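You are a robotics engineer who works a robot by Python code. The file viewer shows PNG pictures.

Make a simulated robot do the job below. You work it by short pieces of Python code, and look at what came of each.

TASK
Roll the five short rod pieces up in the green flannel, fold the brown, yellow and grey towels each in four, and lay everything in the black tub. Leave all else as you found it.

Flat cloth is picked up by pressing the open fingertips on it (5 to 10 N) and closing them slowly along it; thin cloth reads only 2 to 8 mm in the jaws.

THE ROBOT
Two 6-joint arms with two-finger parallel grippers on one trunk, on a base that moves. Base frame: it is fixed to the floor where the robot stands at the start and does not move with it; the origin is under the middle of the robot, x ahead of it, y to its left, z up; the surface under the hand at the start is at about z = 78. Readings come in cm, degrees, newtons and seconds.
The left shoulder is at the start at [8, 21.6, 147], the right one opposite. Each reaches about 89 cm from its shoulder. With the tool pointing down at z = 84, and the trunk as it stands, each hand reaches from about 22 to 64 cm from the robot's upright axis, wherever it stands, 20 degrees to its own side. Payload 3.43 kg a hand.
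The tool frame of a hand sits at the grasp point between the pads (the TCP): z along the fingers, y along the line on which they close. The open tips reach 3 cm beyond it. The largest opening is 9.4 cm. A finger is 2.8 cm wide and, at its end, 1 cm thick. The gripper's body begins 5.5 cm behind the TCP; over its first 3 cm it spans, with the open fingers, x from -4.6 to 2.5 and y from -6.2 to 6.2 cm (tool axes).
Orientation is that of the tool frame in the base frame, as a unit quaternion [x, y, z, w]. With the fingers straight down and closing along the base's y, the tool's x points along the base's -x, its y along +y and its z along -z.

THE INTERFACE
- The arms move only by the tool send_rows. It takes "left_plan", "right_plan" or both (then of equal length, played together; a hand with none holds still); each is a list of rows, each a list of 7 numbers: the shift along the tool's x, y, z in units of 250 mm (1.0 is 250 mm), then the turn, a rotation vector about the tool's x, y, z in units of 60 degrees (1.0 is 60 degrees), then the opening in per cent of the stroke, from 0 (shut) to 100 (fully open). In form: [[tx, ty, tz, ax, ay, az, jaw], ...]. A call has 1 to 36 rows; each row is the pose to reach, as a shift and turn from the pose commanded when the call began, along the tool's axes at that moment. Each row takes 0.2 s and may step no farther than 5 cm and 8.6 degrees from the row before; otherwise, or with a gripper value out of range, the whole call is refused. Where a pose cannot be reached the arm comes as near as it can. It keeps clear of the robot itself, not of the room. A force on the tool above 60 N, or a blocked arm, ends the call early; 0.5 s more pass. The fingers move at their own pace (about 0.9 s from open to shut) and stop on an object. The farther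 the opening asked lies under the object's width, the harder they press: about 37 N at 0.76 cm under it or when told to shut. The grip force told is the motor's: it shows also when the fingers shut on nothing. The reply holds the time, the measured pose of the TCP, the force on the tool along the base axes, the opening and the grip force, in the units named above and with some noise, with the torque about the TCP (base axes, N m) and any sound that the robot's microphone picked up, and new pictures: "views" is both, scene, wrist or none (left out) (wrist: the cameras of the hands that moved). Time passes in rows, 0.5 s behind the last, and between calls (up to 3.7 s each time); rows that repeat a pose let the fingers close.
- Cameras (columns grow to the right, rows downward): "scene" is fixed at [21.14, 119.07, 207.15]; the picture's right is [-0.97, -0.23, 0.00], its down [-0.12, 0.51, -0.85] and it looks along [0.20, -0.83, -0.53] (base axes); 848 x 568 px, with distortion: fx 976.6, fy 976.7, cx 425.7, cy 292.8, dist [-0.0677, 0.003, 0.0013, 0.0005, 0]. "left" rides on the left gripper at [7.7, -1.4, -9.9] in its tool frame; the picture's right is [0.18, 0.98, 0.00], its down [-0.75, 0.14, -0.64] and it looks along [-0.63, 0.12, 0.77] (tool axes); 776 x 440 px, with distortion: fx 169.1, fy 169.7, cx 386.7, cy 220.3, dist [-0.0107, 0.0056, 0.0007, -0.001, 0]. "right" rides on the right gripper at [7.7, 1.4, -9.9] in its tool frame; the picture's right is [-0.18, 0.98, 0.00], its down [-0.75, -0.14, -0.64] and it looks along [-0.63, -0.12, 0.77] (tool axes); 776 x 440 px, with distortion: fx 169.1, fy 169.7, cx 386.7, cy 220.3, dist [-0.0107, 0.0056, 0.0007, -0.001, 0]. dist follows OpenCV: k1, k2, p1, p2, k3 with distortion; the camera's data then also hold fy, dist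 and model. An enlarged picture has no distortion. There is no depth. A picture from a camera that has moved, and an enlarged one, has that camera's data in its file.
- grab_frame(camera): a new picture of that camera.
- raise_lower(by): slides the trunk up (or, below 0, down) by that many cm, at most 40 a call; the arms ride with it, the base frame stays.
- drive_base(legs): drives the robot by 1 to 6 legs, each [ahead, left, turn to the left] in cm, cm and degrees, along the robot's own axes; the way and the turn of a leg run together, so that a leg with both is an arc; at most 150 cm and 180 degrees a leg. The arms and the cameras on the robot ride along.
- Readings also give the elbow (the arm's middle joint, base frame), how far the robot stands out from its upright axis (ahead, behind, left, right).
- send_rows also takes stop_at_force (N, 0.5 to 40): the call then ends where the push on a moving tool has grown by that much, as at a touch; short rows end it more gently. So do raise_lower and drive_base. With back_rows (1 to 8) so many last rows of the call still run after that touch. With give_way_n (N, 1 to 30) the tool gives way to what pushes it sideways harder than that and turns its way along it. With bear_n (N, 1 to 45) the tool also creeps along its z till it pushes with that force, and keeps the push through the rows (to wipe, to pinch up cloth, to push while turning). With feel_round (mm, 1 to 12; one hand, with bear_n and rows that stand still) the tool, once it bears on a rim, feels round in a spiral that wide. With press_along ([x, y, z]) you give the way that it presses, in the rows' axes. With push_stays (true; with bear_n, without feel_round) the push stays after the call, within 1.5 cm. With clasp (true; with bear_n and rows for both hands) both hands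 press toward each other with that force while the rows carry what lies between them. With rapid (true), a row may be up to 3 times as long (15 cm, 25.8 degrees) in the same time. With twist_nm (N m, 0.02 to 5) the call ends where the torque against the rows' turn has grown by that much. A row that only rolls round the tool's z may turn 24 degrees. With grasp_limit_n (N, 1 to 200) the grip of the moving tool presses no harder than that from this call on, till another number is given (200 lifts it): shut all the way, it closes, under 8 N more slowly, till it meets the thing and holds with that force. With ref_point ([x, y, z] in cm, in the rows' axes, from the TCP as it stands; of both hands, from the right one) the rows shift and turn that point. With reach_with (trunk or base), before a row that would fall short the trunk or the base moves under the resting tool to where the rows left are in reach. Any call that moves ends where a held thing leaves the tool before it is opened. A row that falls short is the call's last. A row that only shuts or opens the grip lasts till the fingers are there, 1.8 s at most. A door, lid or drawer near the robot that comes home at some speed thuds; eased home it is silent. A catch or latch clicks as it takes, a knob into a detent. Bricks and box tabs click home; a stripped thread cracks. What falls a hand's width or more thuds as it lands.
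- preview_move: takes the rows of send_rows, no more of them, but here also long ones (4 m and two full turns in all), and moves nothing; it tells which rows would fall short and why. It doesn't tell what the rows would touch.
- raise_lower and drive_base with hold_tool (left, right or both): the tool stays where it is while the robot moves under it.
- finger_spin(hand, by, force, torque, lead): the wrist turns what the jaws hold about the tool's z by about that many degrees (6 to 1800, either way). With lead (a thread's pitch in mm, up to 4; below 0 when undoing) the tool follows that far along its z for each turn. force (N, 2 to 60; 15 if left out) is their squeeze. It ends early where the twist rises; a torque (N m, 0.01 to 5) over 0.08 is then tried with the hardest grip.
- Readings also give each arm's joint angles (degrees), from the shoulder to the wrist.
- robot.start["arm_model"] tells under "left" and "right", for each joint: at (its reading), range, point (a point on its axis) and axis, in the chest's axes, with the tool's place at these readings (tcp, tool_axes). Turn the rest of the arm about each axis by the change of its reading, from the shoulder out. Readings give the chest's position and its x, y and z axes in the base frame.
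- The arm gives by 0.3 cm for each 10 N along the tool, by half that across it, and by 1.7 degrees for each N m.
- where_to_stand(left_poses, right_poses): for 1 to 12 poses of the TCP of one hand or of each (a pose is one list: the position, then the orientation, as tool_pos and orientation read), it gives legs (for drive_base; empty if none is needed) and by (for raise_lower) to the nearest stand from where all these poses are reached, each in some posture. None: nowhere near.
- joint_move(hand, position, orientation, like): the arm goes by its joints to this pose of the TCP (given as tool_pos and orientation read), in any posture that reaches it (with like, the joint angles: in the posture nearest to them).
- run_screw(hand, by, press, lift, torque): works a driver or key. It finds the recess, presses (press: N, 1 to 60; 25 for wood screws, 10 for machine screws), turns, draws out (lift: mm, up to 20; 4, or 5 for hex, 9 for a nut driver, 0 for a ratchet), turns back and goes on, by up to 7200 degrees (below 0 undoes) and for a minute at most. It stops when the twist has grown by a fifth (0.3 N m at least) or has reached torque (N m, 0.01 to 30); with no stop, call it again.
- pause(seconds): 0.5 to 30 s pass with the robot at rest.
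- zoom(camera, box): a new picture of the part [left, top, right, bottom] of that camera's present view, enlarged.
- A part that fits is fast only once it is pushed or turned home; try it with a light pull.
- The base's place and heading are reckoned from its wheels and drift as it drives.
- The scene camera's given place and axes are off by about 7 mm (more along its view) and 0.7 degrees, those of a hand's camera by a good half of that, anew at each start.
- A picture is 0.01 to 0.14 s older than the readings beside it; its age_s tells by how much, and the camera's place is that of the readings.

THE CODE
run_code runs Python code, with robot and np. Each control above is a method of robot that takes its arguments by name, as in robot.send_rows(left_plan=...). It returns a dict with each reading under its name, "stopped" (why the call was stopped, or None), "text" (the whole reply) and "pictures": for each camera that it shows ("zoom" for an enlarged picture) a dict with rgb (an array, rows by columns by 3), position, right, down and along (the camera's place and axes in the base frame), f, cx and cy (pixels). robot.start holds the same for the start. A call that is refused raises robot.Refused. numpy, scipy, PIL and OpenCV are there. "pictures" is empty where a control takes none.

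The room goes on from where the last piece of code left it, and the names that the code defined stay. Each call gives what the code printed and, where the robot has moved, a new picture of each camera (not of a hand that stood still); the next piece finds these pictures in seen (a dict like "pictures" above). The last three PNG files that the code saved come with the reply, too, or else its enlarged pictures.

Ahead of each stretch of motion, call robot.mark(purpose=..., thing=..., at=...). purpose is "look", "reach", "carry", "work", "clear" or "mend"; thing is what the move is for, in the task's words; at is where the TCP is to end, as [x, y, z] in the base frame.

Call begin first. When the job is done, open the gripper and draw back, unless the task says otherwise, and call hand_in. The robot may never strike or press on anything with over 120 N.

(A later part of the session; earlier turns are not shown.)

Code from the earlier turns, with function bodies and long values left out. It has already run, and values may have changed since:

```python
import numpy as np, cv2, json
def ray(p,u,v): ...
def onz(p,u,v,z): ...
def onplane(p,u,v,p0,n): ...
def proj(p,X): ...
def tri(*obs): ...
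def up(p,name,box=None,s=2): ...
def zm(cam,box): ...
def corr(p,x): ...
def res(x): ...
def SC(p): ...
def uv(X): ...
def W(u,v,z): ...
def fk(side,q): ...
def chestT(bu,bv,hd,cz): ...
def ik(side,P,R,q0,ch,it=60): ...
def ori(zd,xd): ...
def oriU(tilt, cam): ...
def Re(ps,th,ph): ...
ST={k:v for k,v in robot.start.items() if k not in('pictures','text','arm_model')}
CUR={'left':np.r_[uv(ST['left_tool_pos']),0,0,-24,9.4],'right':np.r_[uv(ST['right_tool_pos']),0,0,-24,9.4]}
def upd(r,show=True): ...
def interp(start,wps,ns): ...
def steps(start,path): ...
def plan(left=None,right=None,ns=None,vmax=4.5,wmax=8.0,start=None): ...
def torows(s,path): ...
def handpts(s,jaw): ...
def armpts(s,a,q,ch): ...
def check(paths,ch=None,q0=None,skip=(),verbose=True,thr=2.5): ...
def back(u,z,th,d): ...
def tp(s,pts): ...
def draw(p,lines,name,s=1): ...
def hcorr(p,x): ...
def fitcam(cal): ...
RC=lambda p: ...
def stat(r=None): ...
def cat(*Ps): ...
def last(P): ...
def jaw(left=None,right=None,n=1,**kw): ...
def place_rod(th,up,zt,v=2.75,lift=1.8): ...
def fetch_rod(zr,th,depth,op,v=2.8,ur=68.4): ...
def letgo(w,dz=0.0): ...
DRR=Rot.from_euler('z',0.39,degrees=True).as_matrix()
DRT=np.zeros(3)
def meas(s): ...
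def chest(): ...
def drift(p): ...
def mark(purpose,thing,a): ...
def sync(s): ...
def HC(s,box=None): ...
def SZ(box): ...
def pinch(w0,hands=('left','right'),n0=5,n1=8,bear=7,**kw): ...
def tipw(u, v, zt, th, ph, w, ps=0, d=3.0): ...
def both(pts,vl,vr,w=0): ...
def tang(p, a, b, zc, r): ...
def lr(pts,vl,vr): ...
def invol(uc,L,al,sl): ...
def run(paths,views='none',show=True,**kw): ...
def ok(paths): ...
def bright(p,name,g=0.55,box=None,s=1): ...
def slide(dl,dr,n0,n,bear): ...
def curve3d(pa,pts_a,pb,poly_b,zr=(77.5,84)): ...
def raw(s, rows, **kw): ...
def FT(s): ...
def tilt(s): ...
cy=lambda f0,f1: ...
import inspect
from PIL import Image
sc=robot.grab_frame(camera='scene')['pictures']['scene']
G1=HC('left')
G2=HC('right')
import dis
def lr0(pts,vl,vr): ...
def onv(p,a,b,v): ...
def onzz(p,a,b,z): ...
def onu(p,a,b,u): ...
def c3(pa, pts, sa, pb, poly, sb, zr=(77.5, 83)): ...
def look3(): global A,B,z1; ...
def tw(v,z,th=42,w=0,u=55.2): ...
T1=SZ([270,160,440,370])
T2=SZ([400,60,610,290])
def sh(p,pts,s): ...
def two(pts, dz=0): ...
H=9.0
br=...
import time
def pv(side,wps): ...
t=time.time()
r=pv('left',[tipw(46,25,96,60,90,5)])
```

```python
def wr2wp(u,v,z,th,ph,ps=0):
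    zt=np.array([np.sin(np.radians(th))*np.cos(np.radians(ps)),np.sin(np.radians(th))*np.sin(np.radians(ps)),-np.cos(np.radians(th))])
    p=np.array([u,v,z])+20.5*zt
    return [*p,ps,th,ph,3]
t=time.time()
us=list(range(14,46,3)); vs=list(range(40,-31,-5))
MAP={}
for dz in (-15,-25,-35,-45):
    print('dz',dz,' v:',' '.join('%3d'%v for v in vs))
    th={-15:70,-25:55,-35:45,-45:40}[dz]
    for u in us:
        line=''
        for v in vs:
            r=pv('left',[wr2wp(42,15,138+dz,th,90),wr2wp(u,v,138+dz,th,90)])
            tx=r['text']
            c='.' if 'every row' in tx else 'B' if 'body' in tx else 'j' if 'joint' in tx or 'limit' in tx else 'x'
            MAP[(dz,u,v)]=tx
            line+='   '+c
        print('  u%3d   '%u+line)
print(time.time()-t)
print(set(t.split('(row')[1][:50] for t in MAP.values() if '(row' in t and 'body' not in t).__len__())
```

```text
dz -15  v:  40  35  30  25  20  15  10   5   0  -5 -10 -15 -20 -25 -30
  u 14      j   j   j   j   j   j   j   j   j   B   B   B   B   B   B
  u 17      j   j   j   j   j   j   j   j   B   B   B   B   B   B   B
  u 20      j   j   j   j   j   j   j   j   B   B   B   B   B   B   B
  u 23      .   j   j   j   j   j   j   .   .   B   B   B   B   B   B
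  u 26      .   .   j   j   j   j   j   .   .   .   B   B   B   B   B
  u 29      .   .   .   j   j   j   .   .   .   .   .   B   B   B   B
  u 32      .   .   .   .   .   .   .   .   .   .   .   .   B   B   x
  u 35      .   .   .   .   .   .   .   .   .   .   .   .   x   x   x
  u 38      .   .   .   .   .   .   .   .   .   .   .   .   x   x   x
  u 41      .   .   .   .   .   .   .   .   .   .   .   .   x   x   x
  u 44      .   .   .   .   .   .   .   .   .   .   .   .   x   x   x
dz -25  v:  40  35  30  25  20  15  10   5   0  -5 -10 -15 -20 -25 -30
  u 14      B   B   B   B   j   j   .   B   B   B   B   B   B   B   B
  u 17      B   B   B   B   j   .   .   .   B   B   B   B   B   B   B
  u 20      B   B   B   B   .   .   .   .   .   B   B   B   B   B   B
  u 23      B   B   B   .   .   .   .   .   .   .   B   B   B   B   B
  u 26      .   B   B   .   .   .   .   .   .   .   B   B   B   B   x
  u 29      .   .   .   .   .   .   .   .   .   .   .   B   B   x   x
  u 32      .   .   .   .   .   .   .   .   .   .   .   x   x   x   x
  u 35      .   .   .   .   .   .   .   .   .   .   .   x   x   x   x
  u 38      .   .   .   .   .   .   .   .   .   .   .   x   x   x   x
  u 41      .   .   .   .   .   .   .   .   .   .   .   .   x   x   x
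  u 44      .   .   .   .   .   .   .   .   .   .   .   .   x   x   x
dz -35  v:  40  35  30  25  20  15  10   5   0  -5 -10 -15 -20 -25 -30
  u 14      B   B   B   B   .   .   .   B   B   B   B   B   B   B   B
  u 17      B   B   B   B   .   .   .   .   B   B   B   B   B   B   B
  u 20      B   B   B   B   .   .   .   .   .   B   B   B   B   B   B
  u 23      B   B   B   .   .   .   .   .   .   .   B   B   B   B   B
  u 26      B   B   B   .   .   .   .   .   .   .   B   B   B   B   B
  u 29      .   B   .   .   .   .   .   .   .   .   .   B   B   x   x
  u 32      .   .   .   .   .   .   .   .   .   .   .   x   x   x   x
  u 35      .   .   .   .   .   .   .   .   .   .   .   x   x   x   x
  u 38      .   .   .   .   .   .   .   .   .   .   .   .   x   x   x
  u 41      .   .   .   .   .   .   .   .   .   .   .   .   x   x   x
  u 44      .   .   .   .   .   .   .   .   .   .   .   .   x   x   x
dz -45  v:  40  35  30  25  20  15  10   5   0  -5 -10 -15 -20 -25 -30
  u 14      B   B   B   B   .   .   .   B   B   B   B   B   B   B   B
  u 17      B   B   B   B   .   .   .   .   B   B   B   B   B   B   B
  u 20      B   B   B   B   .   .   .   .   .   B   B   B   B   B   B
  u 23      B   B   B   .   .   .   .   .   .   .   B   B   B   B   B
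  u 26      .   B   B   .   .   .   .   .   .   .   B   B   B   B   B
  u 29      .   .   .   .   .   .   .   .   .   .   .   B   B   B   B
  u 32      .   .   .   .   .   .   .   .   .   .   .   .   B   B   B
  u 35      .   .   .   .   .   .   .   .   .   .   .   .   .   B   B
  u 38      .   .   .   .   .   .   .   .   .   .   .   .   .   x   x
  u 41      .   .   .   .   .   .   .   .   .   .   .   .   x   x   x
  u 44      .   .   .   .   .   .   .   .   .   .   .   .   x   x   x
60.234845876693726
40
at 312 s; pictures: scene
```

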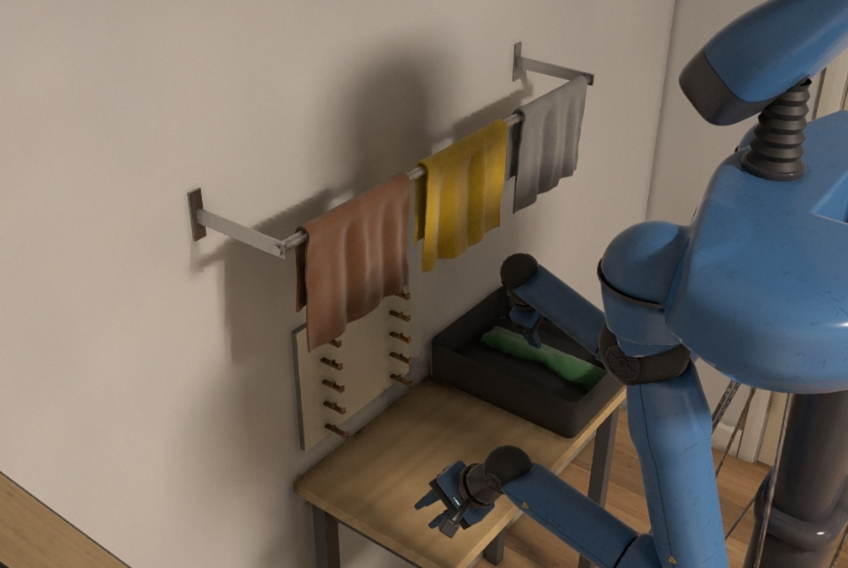

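```python
dz=-6
def dense(side,wps,start=None):
    return plan(**{side:wps})[side]
for off in (-3,-1.5,-0.7,0,0.7,1.5,3):
    out=[]
    for th1 in (70,73,76):
        wps=[tipw(49,21.4+off,100+dz,th1,90,4),tipw(55,21.4+off,112+dz,125,90,5),tipw(55,30,124+dz,140,90,5)]
        p=plan(left=wps)['left']
        r=robot.preview_move(left_plan=torows('left',p))
        out.append('ok' if 'every' in r['text'] else r['text'][28:110])
    print(off,len(p),out)
```

```text
-3 21 ['row 13, 14, 15, 16, 17, 18, 19, 20, 21 (row 13: joint 4 at its end (1 is at the sh', 'row 12, 13, 14, 15, 16, 17, 18, 19, 20 (row 12: joint 4 at its end (1 is at the sh', 'row 13, 14, 15, 16, 17, 18, 19, 20, 21 (row 13: joint 4 at its end (1 is at the sh']
-1.5 19 ["row 9, 10, 11, 12, 13, 14, 15, 16, 17, 18, 19 (row 9: the arm can't take that pose", "row 8, 9, 10, 11, 12, 13, 14, 15, 16, 17, 18, 19 (row 8: the arm can't take that p", "row 9, 10, 11, 12, 13, 14, 15, 16, 17, 18, 19 (row 9: the arm can't take that pose"]
-0.7 19 ["row 9, 10, 11, 12, 13, 14, 15, 16, 17, 18, 19 (row 9: the arm can't take that pose", "row 8, 9, 10, 11, 12, 13, 14, 15, 16, 17, 18, 19 (row 8: the arm can't take that p", "row 9, 10, 11, 12, 13, 14, 15, 16, 17, 18, 19 (row 9: the arm can't take that pose"]
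0 19 ['ok', 'ok', 'ok']
0.7 19 ["row 9, 10, 11, 12, 13, 14, 15, 16, 17, 18, 19 (row 9: the arm can't take that pose", "row 8, 9, 10, 11, 12, 13, 14, 15, 16, 17, 18, 19 (row 8: the arm can't take that p", "row 9, 10, 11, 12, 13, 14, 15, 16, 17, 18, 19 (row 9: the arm can't take that pose"]
1.5 19 ["row 9, 10, 11, 12, 13, 14, 15, 16, 17, 18, 19 (row 9: the arm can't take that pose", "row 8, 9, 10, 11, 12, 13, 14, 15, 16, 17, 18, 19 (row 8: the arm can't take that p", "row 9, 10, 11, 12, 13, 14, 15, 16, 17, 18, 19 (row 9: the arm can't take that pose"]
3 18 ['row 9, 10, 11, 12, 13, 14, 15, 16, 17, 18 (row 9: joint 6 at its end (1 is at the ', 'row 9, 10, 11, 12, 13, 14, 15, 16, 17, 18 (row 9: joint 6 at its end (1 is at the ', 'row 9, 10, 11, 12, 13, 14, 15, 16, 17, 18 (row 9: joint 6 at its end (1 is at the ']
at 312 s; pictures: scene
```

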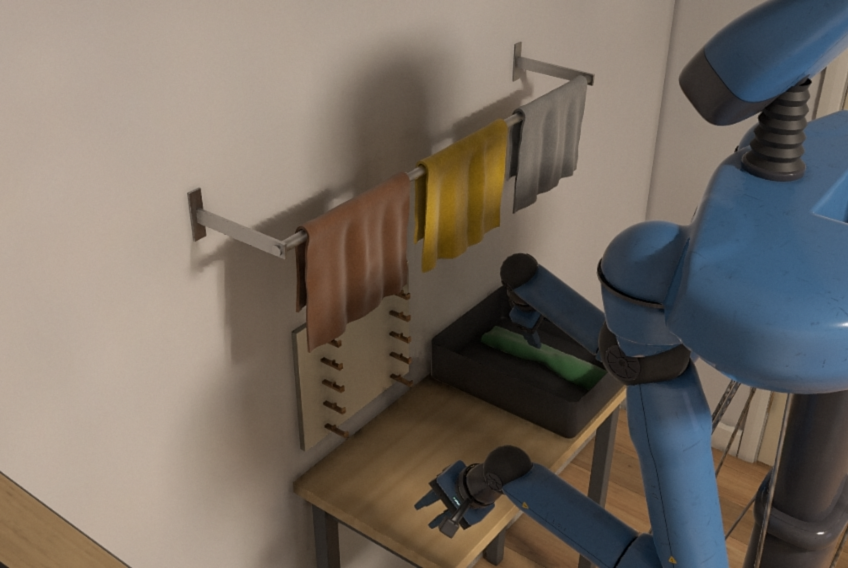

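```python
print('shelf foot',np.round(onzz(G1,1042/2,350/2,0),1))
for z in (8,12,16): print('shelf edge z',z,[np.round(onzz(G1,a/2,b/2,z),1)[:2].tolist() for a,b in [(1062,338),(1200,160),(1325,2)]])
print('bin',np.round(onzz(G1,985/2,290/2,28),1))
print('base front',[np.round(onzz(G1,a/2,b/2,12),1)[:2].tolist() for a,b in [(660,3),(800,38),(850,55),(915,25)]])
print('base front R',[np.round(onzz(G2,a/2,b/2,12),1)[:2].tolist() for a,b in [(830,3),(700,38),(655,55),(580,15)]])
print('scene shelf top',[np.round(onzz(sc,a,b,z),1).tolist() for a,b in [(2,478),(128,566)] for z in (150,170,180)])
print(ST['stands out'],ST['robot x, y, heading'])
A=HC('left'); bright(A,'/tmp/a.png',s=2)
bright(G2,'/tmp/b.png',s=1.2)
```

```text
shelf foot [66.  97.8  0. ]
shelf edge z 8 [[59.5, 93.5], [22.6, 93.4], [4.7, 92.7]]
shelf edge z 12 [[58.4, 89.7], [23.2, 89.7], [6.2, 89.0]]
shelf edge z 16 [[57.4, 85.9], [23.8, 85.9], [7.6, 85.2]]
bin [48.5 53.5 28. ]
base front [[22.3, -9.9], [21.7, 12.2], [22.0, 20.7], [17.3, 29.8]]
base front R [[22.5, 8.4], [22.1, -12.5], [22.5, -20.3], [16.6, -30.0]]
scene shelf top [[37.3, 90.4, 150.0], [14.1, 99.9, 170.0], [2.4, 104.6, 180.0], [20.7, 90.0, 150.0], [3.3, 99.6, 170.0], [-5.5, 104.4, 180.0]]
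[58.0, 38.0, 36.0, 38.0] [-0.16, 0.02, -24.6]
at 312 s; pictures: a.png, b.png
```

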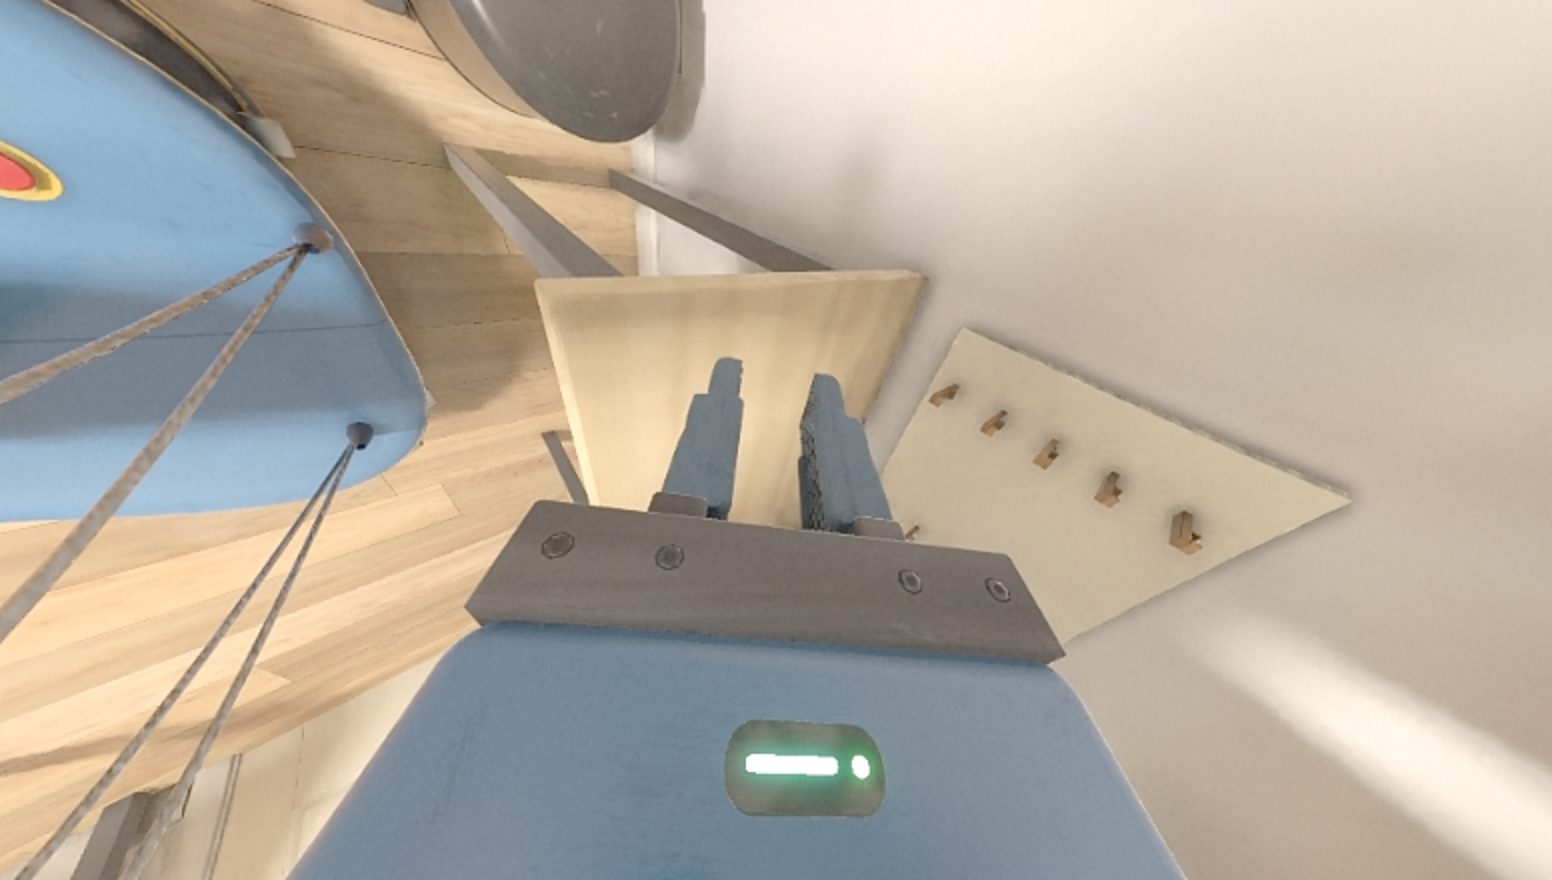

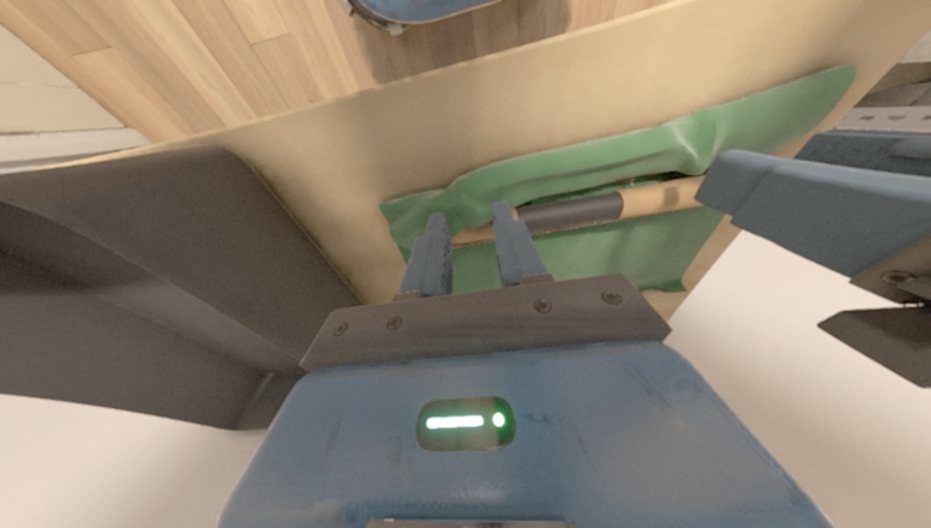

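```python
def two(pts,dv=0,dz=0):
    return dict(left=[tipw(u,v+h+dv,z+dz,t,90,w) for u,v,z,t,w,h in pts],right=[tipw(u,v-h+dv,z+dz,t,-90,w) for u,v,z,t,w,h in pts])
def cat(*Ps): return {s:np.vstack([p[s] for p in Ps]) for s in Ps[0]}
def pvs(P,step=3):
    n=len(next(iter(P.values()))); idx=sorted(set(list(range(step-1,n,step))+[n-1]))
    r=robot.preview_move(**{s+'_plan':torows(s,P[s][idx]) for s in P}); return r['text'][:600],idx
H=9.0
for thg in (128,135):
  D=two([(48,0,101,55,4,H),(51.5,0,119,thg,5,H),(55.1,0,125,thg,5,H),(50,0,121,118,0,H),(46.5,0,117,100,0,H),(44.5,0,113.5,88,0,H),(47,-6,112,82,0,H),(55,-12,104,62,0,H),(63,-12,95,45,0,H),(55,-12,91,45,0,H),(49,-12,80.5,45,0,H)])
  P=plan(**D); print(thg,len(P['left'])); check(P,skip=('brown','yellow'))
  print(pvs(P))
```

```text
128 59
left 59 rows; ik err 0.01 @ 17 qmin [ -50.  -27.   90. -143.  -73.  -86.] qmax [ -3.  17. 141.  -3. -25.  41.] dq 17.0 {'table': (1.8, 58, 31)}
right 59 rows; ik err 0.01 @ 23 qmin [ -44.  -26.   93. -143. -105.  -89.] qmax [  2.  16. 144.  -1. -25.  41.] dq 18.0 {'table': (1.8, 58, 1), 'tubL': (-0.0, 58, 18), 'tubN': (-0.8, 58, 64)}
 arm gap 8.8 @ 42
('every row is in reach', [2, 5, 8, 11, 14, 17, 20, 23, 26, 29, 32, 35, 38, 41, 44, 47, 50, 53, 56, 58])
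135 61
left 61 rows; ik err 0.01 @ 17 qmin [ -50.  -27.   90. -154.  -73.  -86.] qmax [ -3.  17. 141.  -3. -28.  52.] dq 18.0 {'table': (1.8, 60, 31)}
right 61 rows; ik err 0.01 @ 46 qmin [ -44.  -26.   93. -154. -105.  -89.] qmax [  2.  16. 144.  -1. -28.  52.] dq 18.0 {'table': (1.8, 60, 1), 'tubL': (-0.0, 60, 18), 'tubN': (-0.8, 60, 64)}
 arm gap 8.8 @ 44
('every row is in reach', [2, 5, 8, 11, 14, 17, 20, 23, 26, 29, 32, 35, 38, 41, 44, 47, 50, 53, 56, 59, 60])
at 312 s; pictures: scene
```

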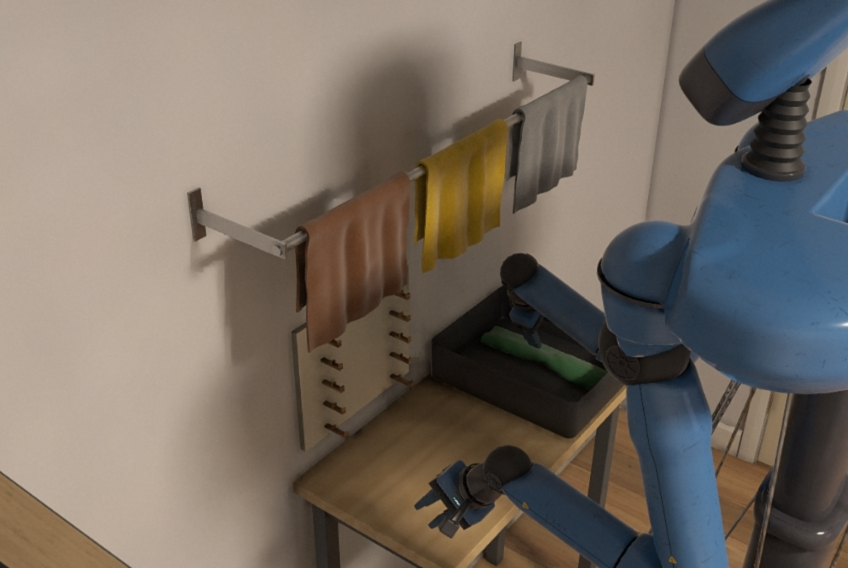

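```python
D=two([(48,0,101,55,4.5,H),(51.0,0,118.5,135,5,H)])
P=plan(**D); check(P); print(len(P['left']),ok(P))
mark('reach','brown towel',[49,30.2,116.4])
r=run(P,grasp_limit_n=200)
r=robot.drive_base(legs=[[0,21.2,0]]); print(r['text'][:1500])
```

```text
left 33 rows; ik err 0.01 @ 17 qmin [ -34.  -27.  107. -154.  -72.  -86.] qmax [ -3. -10. 134.  -3. -31.  52.] dq 18.0 {}
right 33 rows; ik err 0.01 @ 26 qmin [ -35.  -20.   93. -154. -105.  -62.] qmax [  2.  16. 134. -26. -31.  52.] dq 17.0 {}
 arm gap 8.8 @ 17
33 True
t 319.3 stopped: None 
  l [ 48.74   9.06 116.43  -0.43 135.12  90.18] w 5.04 gf 0.1 F [-2.7  1.9 -0.5] q [ -25.  -11.  108. -155.  -44.   53.]
  r [ 48.98  -9.04 116.39   0.06 134.86 -89.63] w 4.91 gf 0.0 F [ 4.2 -3.1  2.1] q [ -26.  -10.  107. -154.  -44.   52.]
t: 321.7
left_tool_pos: [56.95, 7.41, 116.4]
left_orientation: [0.322, 0.206, 0.499, 0.777]
left_wrist_force: [-1.4, 2.7, 1.9]
left_torque: [0.8, 0.53, 0.24]
left_grip_width: 5.04
left_grip_force: 0.0
left_joint angles: [-25.0, -10.6, 0.0, 107.5, -154.6, -43.7, 52.8]
left_elbow: [23.0, 37.7, 101.8]
right_tool_pos: [49.67, -9.18, 116.4]
right_orientation: [0.207, -0.323, 0.774, -0.503]
right_wrist_force: [3.0, -3.3, 1.4]
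right_torque: [0.04, 0.3, 0.44]
right_grip_width: 4.91
right_grip_force: 0.1
right_joint angles: [-25.6, -10.0, 0.0, 107.0, -153.9, -43.8, 52.4]
right_elbow: [4.4, -3.8, 101.7]
trunk travel left (down, up): [-71.2, 12.8]
robot x, y, heading: [8.62, 19.2, -24.5]
stands out: [54.0, 38.0, 36.0, 36.0]
chest position: [8.77, 19.21, 138.04]
chest axes: [[0.9099, -0.4148, -0.0001], [0.4148, 0.9099, -0.0005], [0.0003, 0.0004, 1.0]]
at 322 s; pictures: scene, right, left
```

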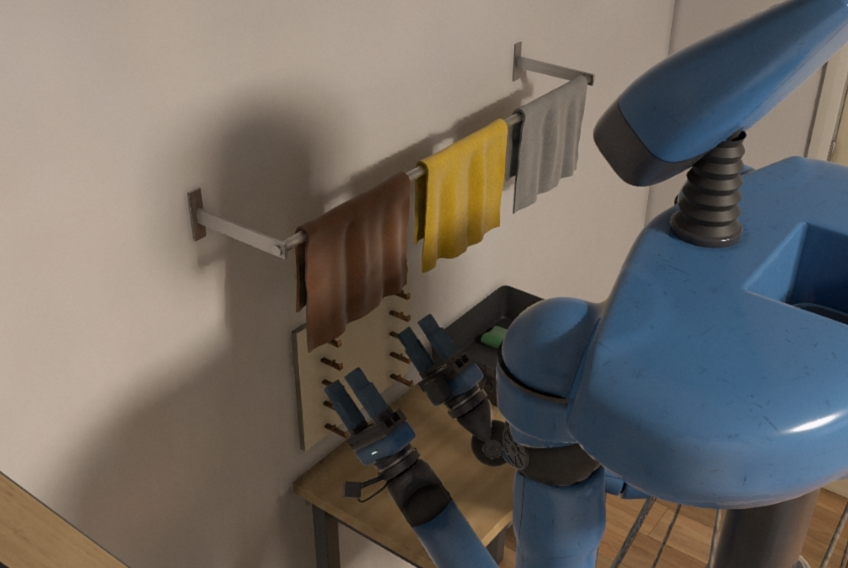

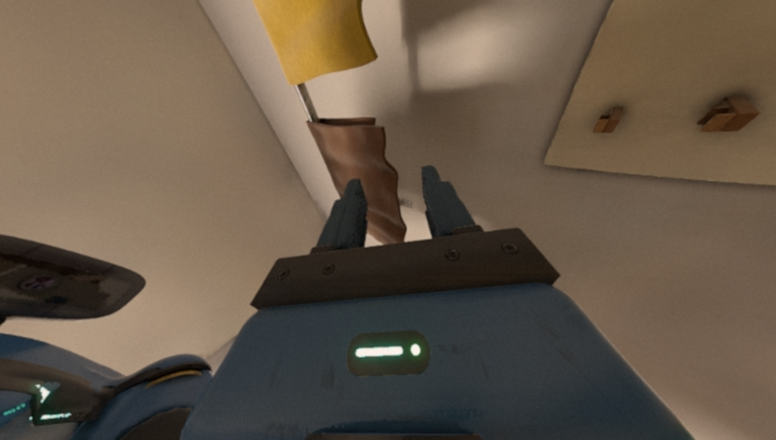

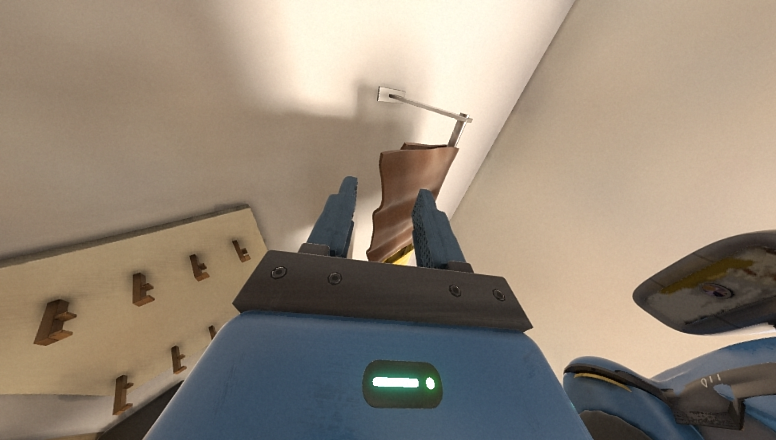

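```python
upd(r); 
sync() if sync.__code__.co_argcount==0 else [sync(s) for s in ('left','right')]
CUR['left'][6]=5; CUR['right'][6]=5
print(CUR); print(DRR,DRT)
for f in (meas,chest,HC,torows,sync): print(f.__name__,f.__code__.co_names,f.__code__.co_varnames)
dis.dis(meas)
def fpts(s):
    p,R_=meas(s)[:2]; w=ST[s+'_grip_width']; out=[]
    for sg in (-1,1):
        for x in (-1.2,1.2):
            for y in (0,1.0):
                out.append(p+R_@np.array([x,sg*(w/2+y),3.0]))
    return np.array(out)
print(meas('left'))
```

```text
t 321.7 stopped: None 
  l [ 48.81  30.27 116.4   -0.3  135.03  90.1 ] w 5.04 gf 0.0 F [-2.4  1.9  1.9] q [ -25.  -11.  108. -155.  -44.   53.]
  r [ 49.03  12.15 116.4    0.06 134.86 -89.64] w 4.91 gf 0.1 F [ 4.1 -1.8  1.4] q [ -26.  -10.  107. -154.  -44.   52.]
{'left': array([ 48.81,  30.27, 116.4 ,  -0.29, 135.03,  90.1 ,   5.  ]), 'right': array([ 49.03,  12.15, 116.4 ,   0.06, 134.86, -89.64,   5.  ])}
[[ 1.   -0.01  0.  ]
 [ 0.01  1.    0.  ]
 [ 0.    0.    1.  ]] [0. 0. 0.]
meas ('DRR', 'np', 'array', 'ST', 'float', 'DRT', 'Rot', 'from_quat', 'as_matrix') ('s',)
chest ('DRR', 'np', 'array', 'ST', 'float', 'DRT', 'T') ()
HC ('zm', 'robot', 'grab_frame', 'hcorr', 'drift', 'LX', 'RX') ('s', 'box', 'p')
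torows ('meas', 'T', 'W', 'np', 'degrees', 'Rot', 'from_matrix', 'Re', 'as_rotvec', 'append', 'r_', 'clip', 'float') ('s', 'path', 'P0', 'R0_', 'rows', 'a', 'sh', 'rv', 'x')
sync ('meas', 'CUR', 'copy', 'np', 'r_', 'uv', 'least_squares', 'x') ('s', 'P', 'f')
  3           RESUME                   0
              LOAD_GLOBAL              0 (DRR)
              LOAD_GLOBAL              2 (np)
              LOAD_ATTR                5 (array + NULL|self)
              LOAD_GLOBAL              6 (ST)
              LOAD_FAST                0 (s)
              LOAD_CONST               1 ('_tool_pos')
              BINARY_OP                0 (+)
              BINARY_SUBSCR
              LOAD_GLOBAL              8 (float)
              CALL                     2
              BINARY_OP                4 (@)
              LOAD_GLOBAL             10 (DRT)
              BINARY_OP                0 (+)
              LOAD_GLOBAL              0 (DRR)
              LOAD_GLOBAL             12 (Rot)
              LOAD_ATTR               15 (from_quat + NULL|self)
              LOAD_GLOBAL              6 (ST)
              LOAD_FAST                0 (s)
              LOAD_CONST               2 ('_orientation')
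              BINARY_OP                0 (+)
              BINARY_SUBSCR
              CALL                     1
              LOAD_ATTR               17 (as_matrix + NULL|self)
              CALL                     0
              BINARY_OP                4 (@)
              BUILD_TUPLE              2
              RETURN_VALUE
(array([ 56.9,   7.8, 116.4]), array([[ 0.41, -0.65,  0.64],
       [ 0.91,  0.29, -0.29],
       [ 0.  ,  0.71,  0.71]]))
at 322 s; pictures: none, as the robot has not moved
```

```python
import cv2
def ov(p,pts,name,s=1.5,g=0.6):
    im=(255*(p['rgb']/255.)**g).astype(np.uint8); im=cv2.resize(im,None,fx=s,fy=s,interpolation=cv2.INTER_CUBIC)
    for q in np.array(proj(p,pts)).reshape(-1,2):
        cv2.drawMarker(im,(int(round((q[0]+0.5)*s-0.5)),int(round((q[1]+0.5)*s-0.5))),(255,0,0),cv2.MARKER_CROSS,7,1)
    Image.fromarray(im).save(name)
S=SZ([300,300,460,410]); ov(S,np.vstack([fpts('left'),fpts('right')]),'/tmp/s.png')
A0=A
A=HC('left',[320,110,480,280]); bright(A,'/tmp/a.png',s=1.6)
B=HC('right',[290,90,460,260]); bright(B,'/tmp/b.png',s=1.6)
```

```text
at 322 s; pictures: s.png, a.png, b.png
```

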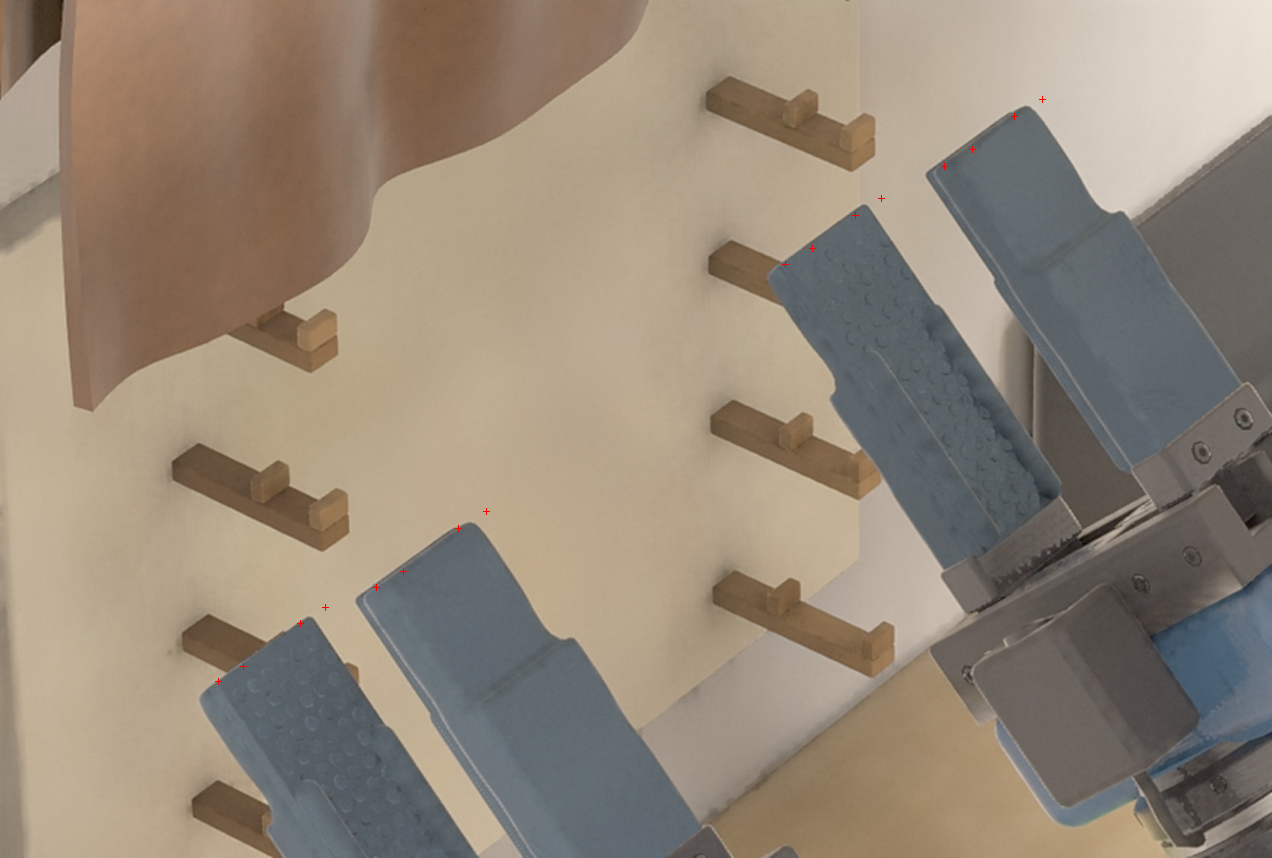

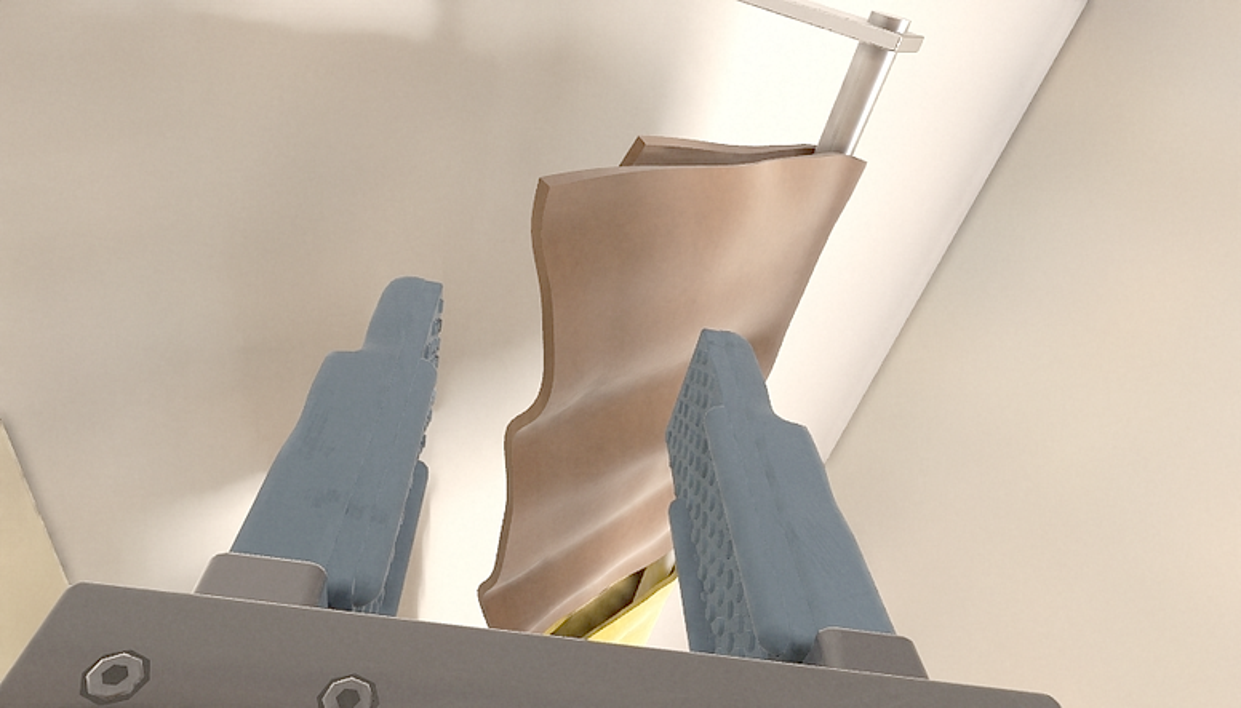

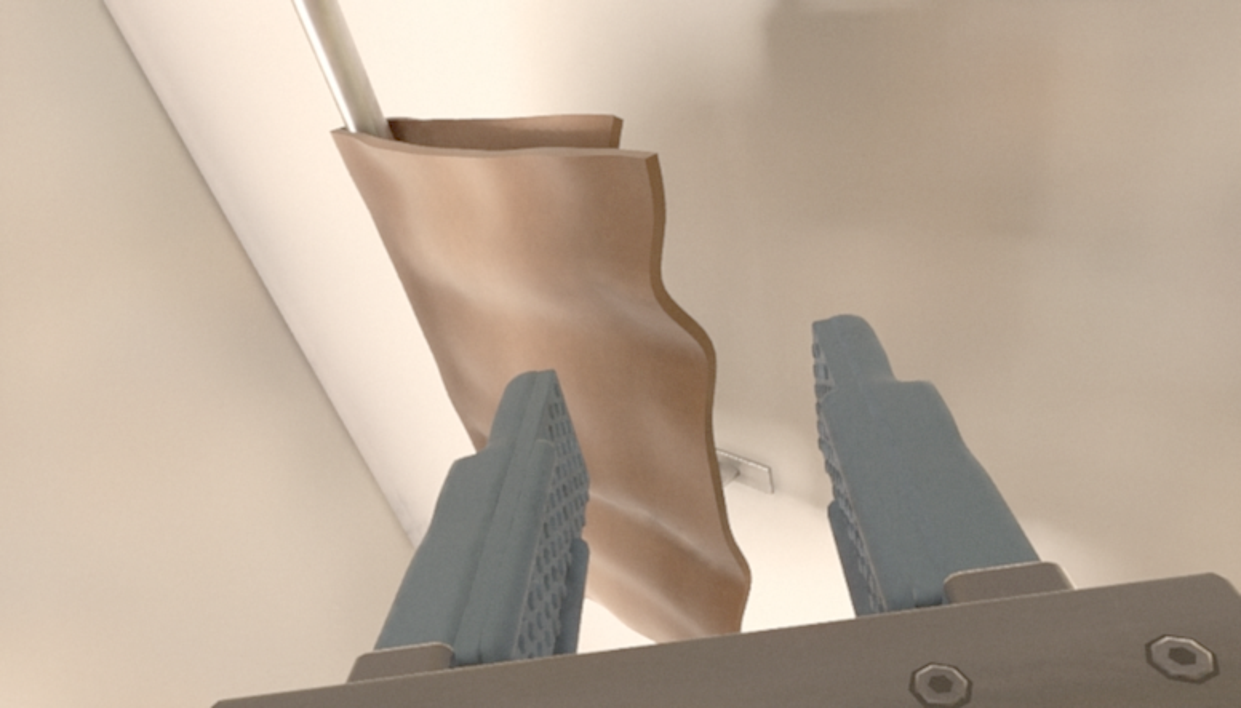

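```python
def fitdrift(S,obs,s=1.5):
    # obs: list of (side,(dx,dy)) observed minus predicted, in pixels of the scaled picture
    global DRT
    A_=[];b_=[]
    for sd,d in obs:
        X=fpts(sd).mean(0); q0=np.array(proj(S,X)).reshape(2)
        J=np.stack([np.array(proj(S,X+W(*e)-W(0,0,0))).reshape(2)-q0 for e in [(1,0,0),(0,1,0)]],1)*s
        A_.append(J); b_.append(d)
    x=np.linalg.lstsq(np.vstack(A_),np.concatenate(b_),rcond=None)[0]
    print('du,dv',x,[np.linalg.solve(a,b) for a,b in zip(A_,b_)]); DRT=DRT+W(x[0],x[1],0)-W(0,0,0)
fitdrift(S,[('left',(-16.2,11.5)),('right',(-15.5,7.8))])
A=HC('left',[320,110,480,280]); B=HC('right',[290,90,460,260])
print('L front',[np.round(x,2) if i else np.round(uv(x),2) for i,x in enumerate(tri((S,84/1.5,408/1.5),(A,543/1.6,180/1.6)))])
print('R front',[np.round(x,2) if i else np.round(uv(x),2) for i,x in enumerate(tri((T1,902/1.6,540/1.6),(B,652/1.6,156/1.6)))])
print('L back',[np.round(x,2) if i else np.round(uv(x),2) for i,x in enumerate(tri((T1,428/1.6,662/1.6),(A,642/1.6,139/1.6)))])
print('rail end',[np.round(x,2) if i else np.round(uv(x),2) for i,x in enumerate(tri((T1,337/1.6,395/1.6),(A,889/1.6,16/1.6)))])
print('hem A',[np.round(onzz(A,a/1.6,b/1.6,122.8),1).tolist() for a,b in [(543,180),(537,230),(546,290),(548,380),(512,430),(505,540),(484,592)]])
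print('hem B',[np.round(onzz(B,a/1.6,b/1.6,123.1),1).tolist() for a,b in [(652,156),(659,210),(655,275),(710,350),(711,440),(745,575)]])
print('back R',np.round(onzz(B,617/1.6,118/1.6,129.2),1))
sync() if sync.__code__.co_argcount==0 else [sync(s) for s in ('left','right')]
print(CUR)
```

```text
du,dv [0.04 0.45] [array([0.  , 0.47]), array([0.08, 0.43])]
L front [array([ 55.69,  32.33, 122.09]), array([0.02, 0.02])]
R front [array([ 55.32,   9.26, 123.1 ]), array([0.01, 0.01])]
L back [array([ 57.66,  32.27, 128.49]), array([0.02, 0.02])]
rail end [array([ 56.63,  36.43, 141.08]), array([0.01, 0.01])]
hem A [[56.4, 32.0, 122.8], [56.3, 30.6, 122.8], [55.5, 29.1, 122.8], [54.7, 26.4, 122.8], [55.9, 23.6, 122.8], [55.2, 18.5, 122.8], [55.8, 14.7, 122.8]]
hem B [[55.3, 9.3, 123.1], [55.2, 10.5, 123.1], [54.7, 11.9, 123.1], [56.2, 14.8, 123.1], [55.6, 17.6, 123.1], [56.0, 24.0, 123.1]]
back R [ 59.6   9.4 129.2]
{'left': array([ 48.85,  30.72, 116.4 ,  -0.29, 135.03,  90.1 ,   5.  ]), 'right': array([ 49.07,  12.6 , 116.4 ,   0.06, 134.86, -89.64,   5.  ])}
at 322 s; pictures: 1132_zoom.png, 1133_zoom.png
```

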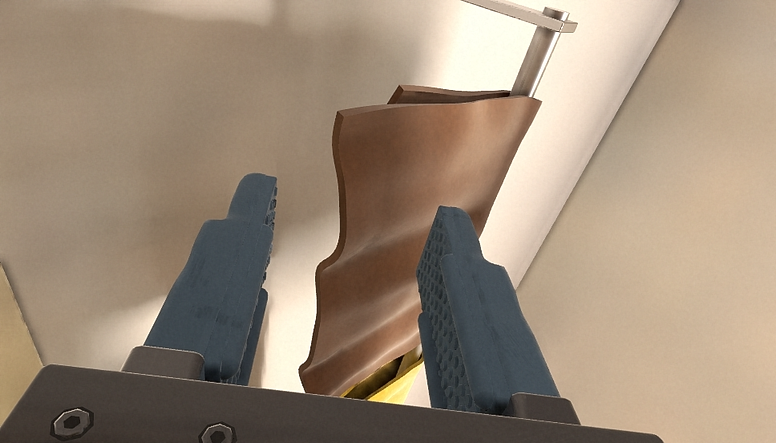

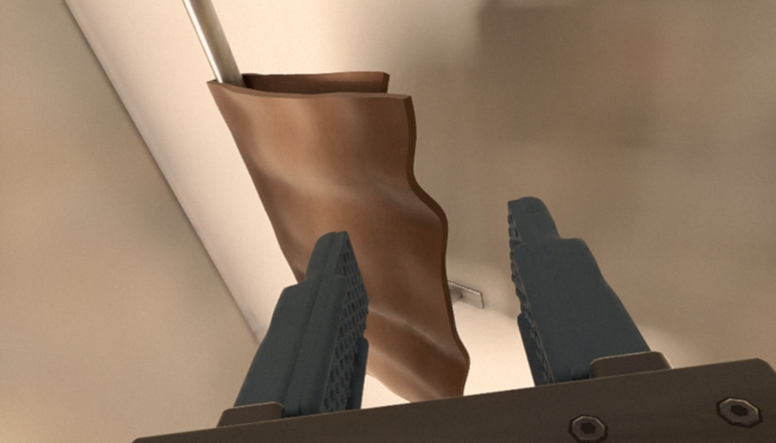

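```python
CUR['left'][6]=5; CUR['right'][6]=5
gl=tipw(55.4,29.8,124.5,135,90,4.6); gr=tipw(55.1,11.8,125.3,135,-90,4.6)
P=plan(left=[gl],right=[gr],ns=[5]); check(P,skip=('brown',))
mark('reach','brown towel',gl[:3])
r=run(P)
A=HC('left',[320,110,480,280]); bright(A,'/tmp/a0.png',s=1.0)
P=plan(left=[tipw(55.4,29.8,124.5,135,90,0)],right=[tipw(55.1,11.8,125.3,135,-90,0)],ns=[5])
P={s:np.vstack([P[s],P[s][-1:]]) for s in P}
r=run(P)
A=HC('left',[320,110,480,280]); bright(A,'/tmp/a.png',s=1.4)
B=HC('right',[290,90,460,260]); bright(B,'/tmp/b.png',s=1.4)
T1=SZ([270,160,440,400]); bright(T1,'/tmp/t1.png',g=0.6,s=1.4)
```

```text
left 5 rows; ik err 0.01 @ 0 qmin [ -25.  -10.  108. -154.  -43.   47.] qmax [ -23.   -3.  110. -149.  -33.   52.] dq 3.0 {}
right 5 rows; ik err 0.0 @ 2 qmin [ -25.   -9.  108. -154.  -42.   49.] qmax [ -21.   -4.  113. -150.  -31.   52.] dq 4.0 {}
 arm gap 8.8 @ 4
t 323.3 stopped: None 
  l [ 53.3   29.72 122.43  -0.26 135.09  90.11] w 4.55 gf 0.1 F [-2.2  2.7  1.3] q [ -23.   -3.  110. -150.  -33.   47.]
  r [ 52.97  11.7  123.19  -0.03 135.18 -90.22] w 4.63 gf 0.1 F [ 3.4 -3.7  1.5] q [ -21.   -4.  113. -150.  -31.   49.]
t 325.5 stopped: None 
  l [ 53.29  29.85 122.36   0.02 135.    90.16] w 0.39 gf 36.9 F [-2.3  3.1  1.3] q [ -23.   -3.  110. -150.  -34.   47.]
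  r [ 53.    11.75 123.13  -0.02 134.88 -89.72] w 0.31 gf 30.3 F [ 3.  -3.1  2.5] q [ -21.   -4.  113. -150.  -31.   49.]
at 326 s; pictures: scene, right, left, a.png, b.png, t1.png
```

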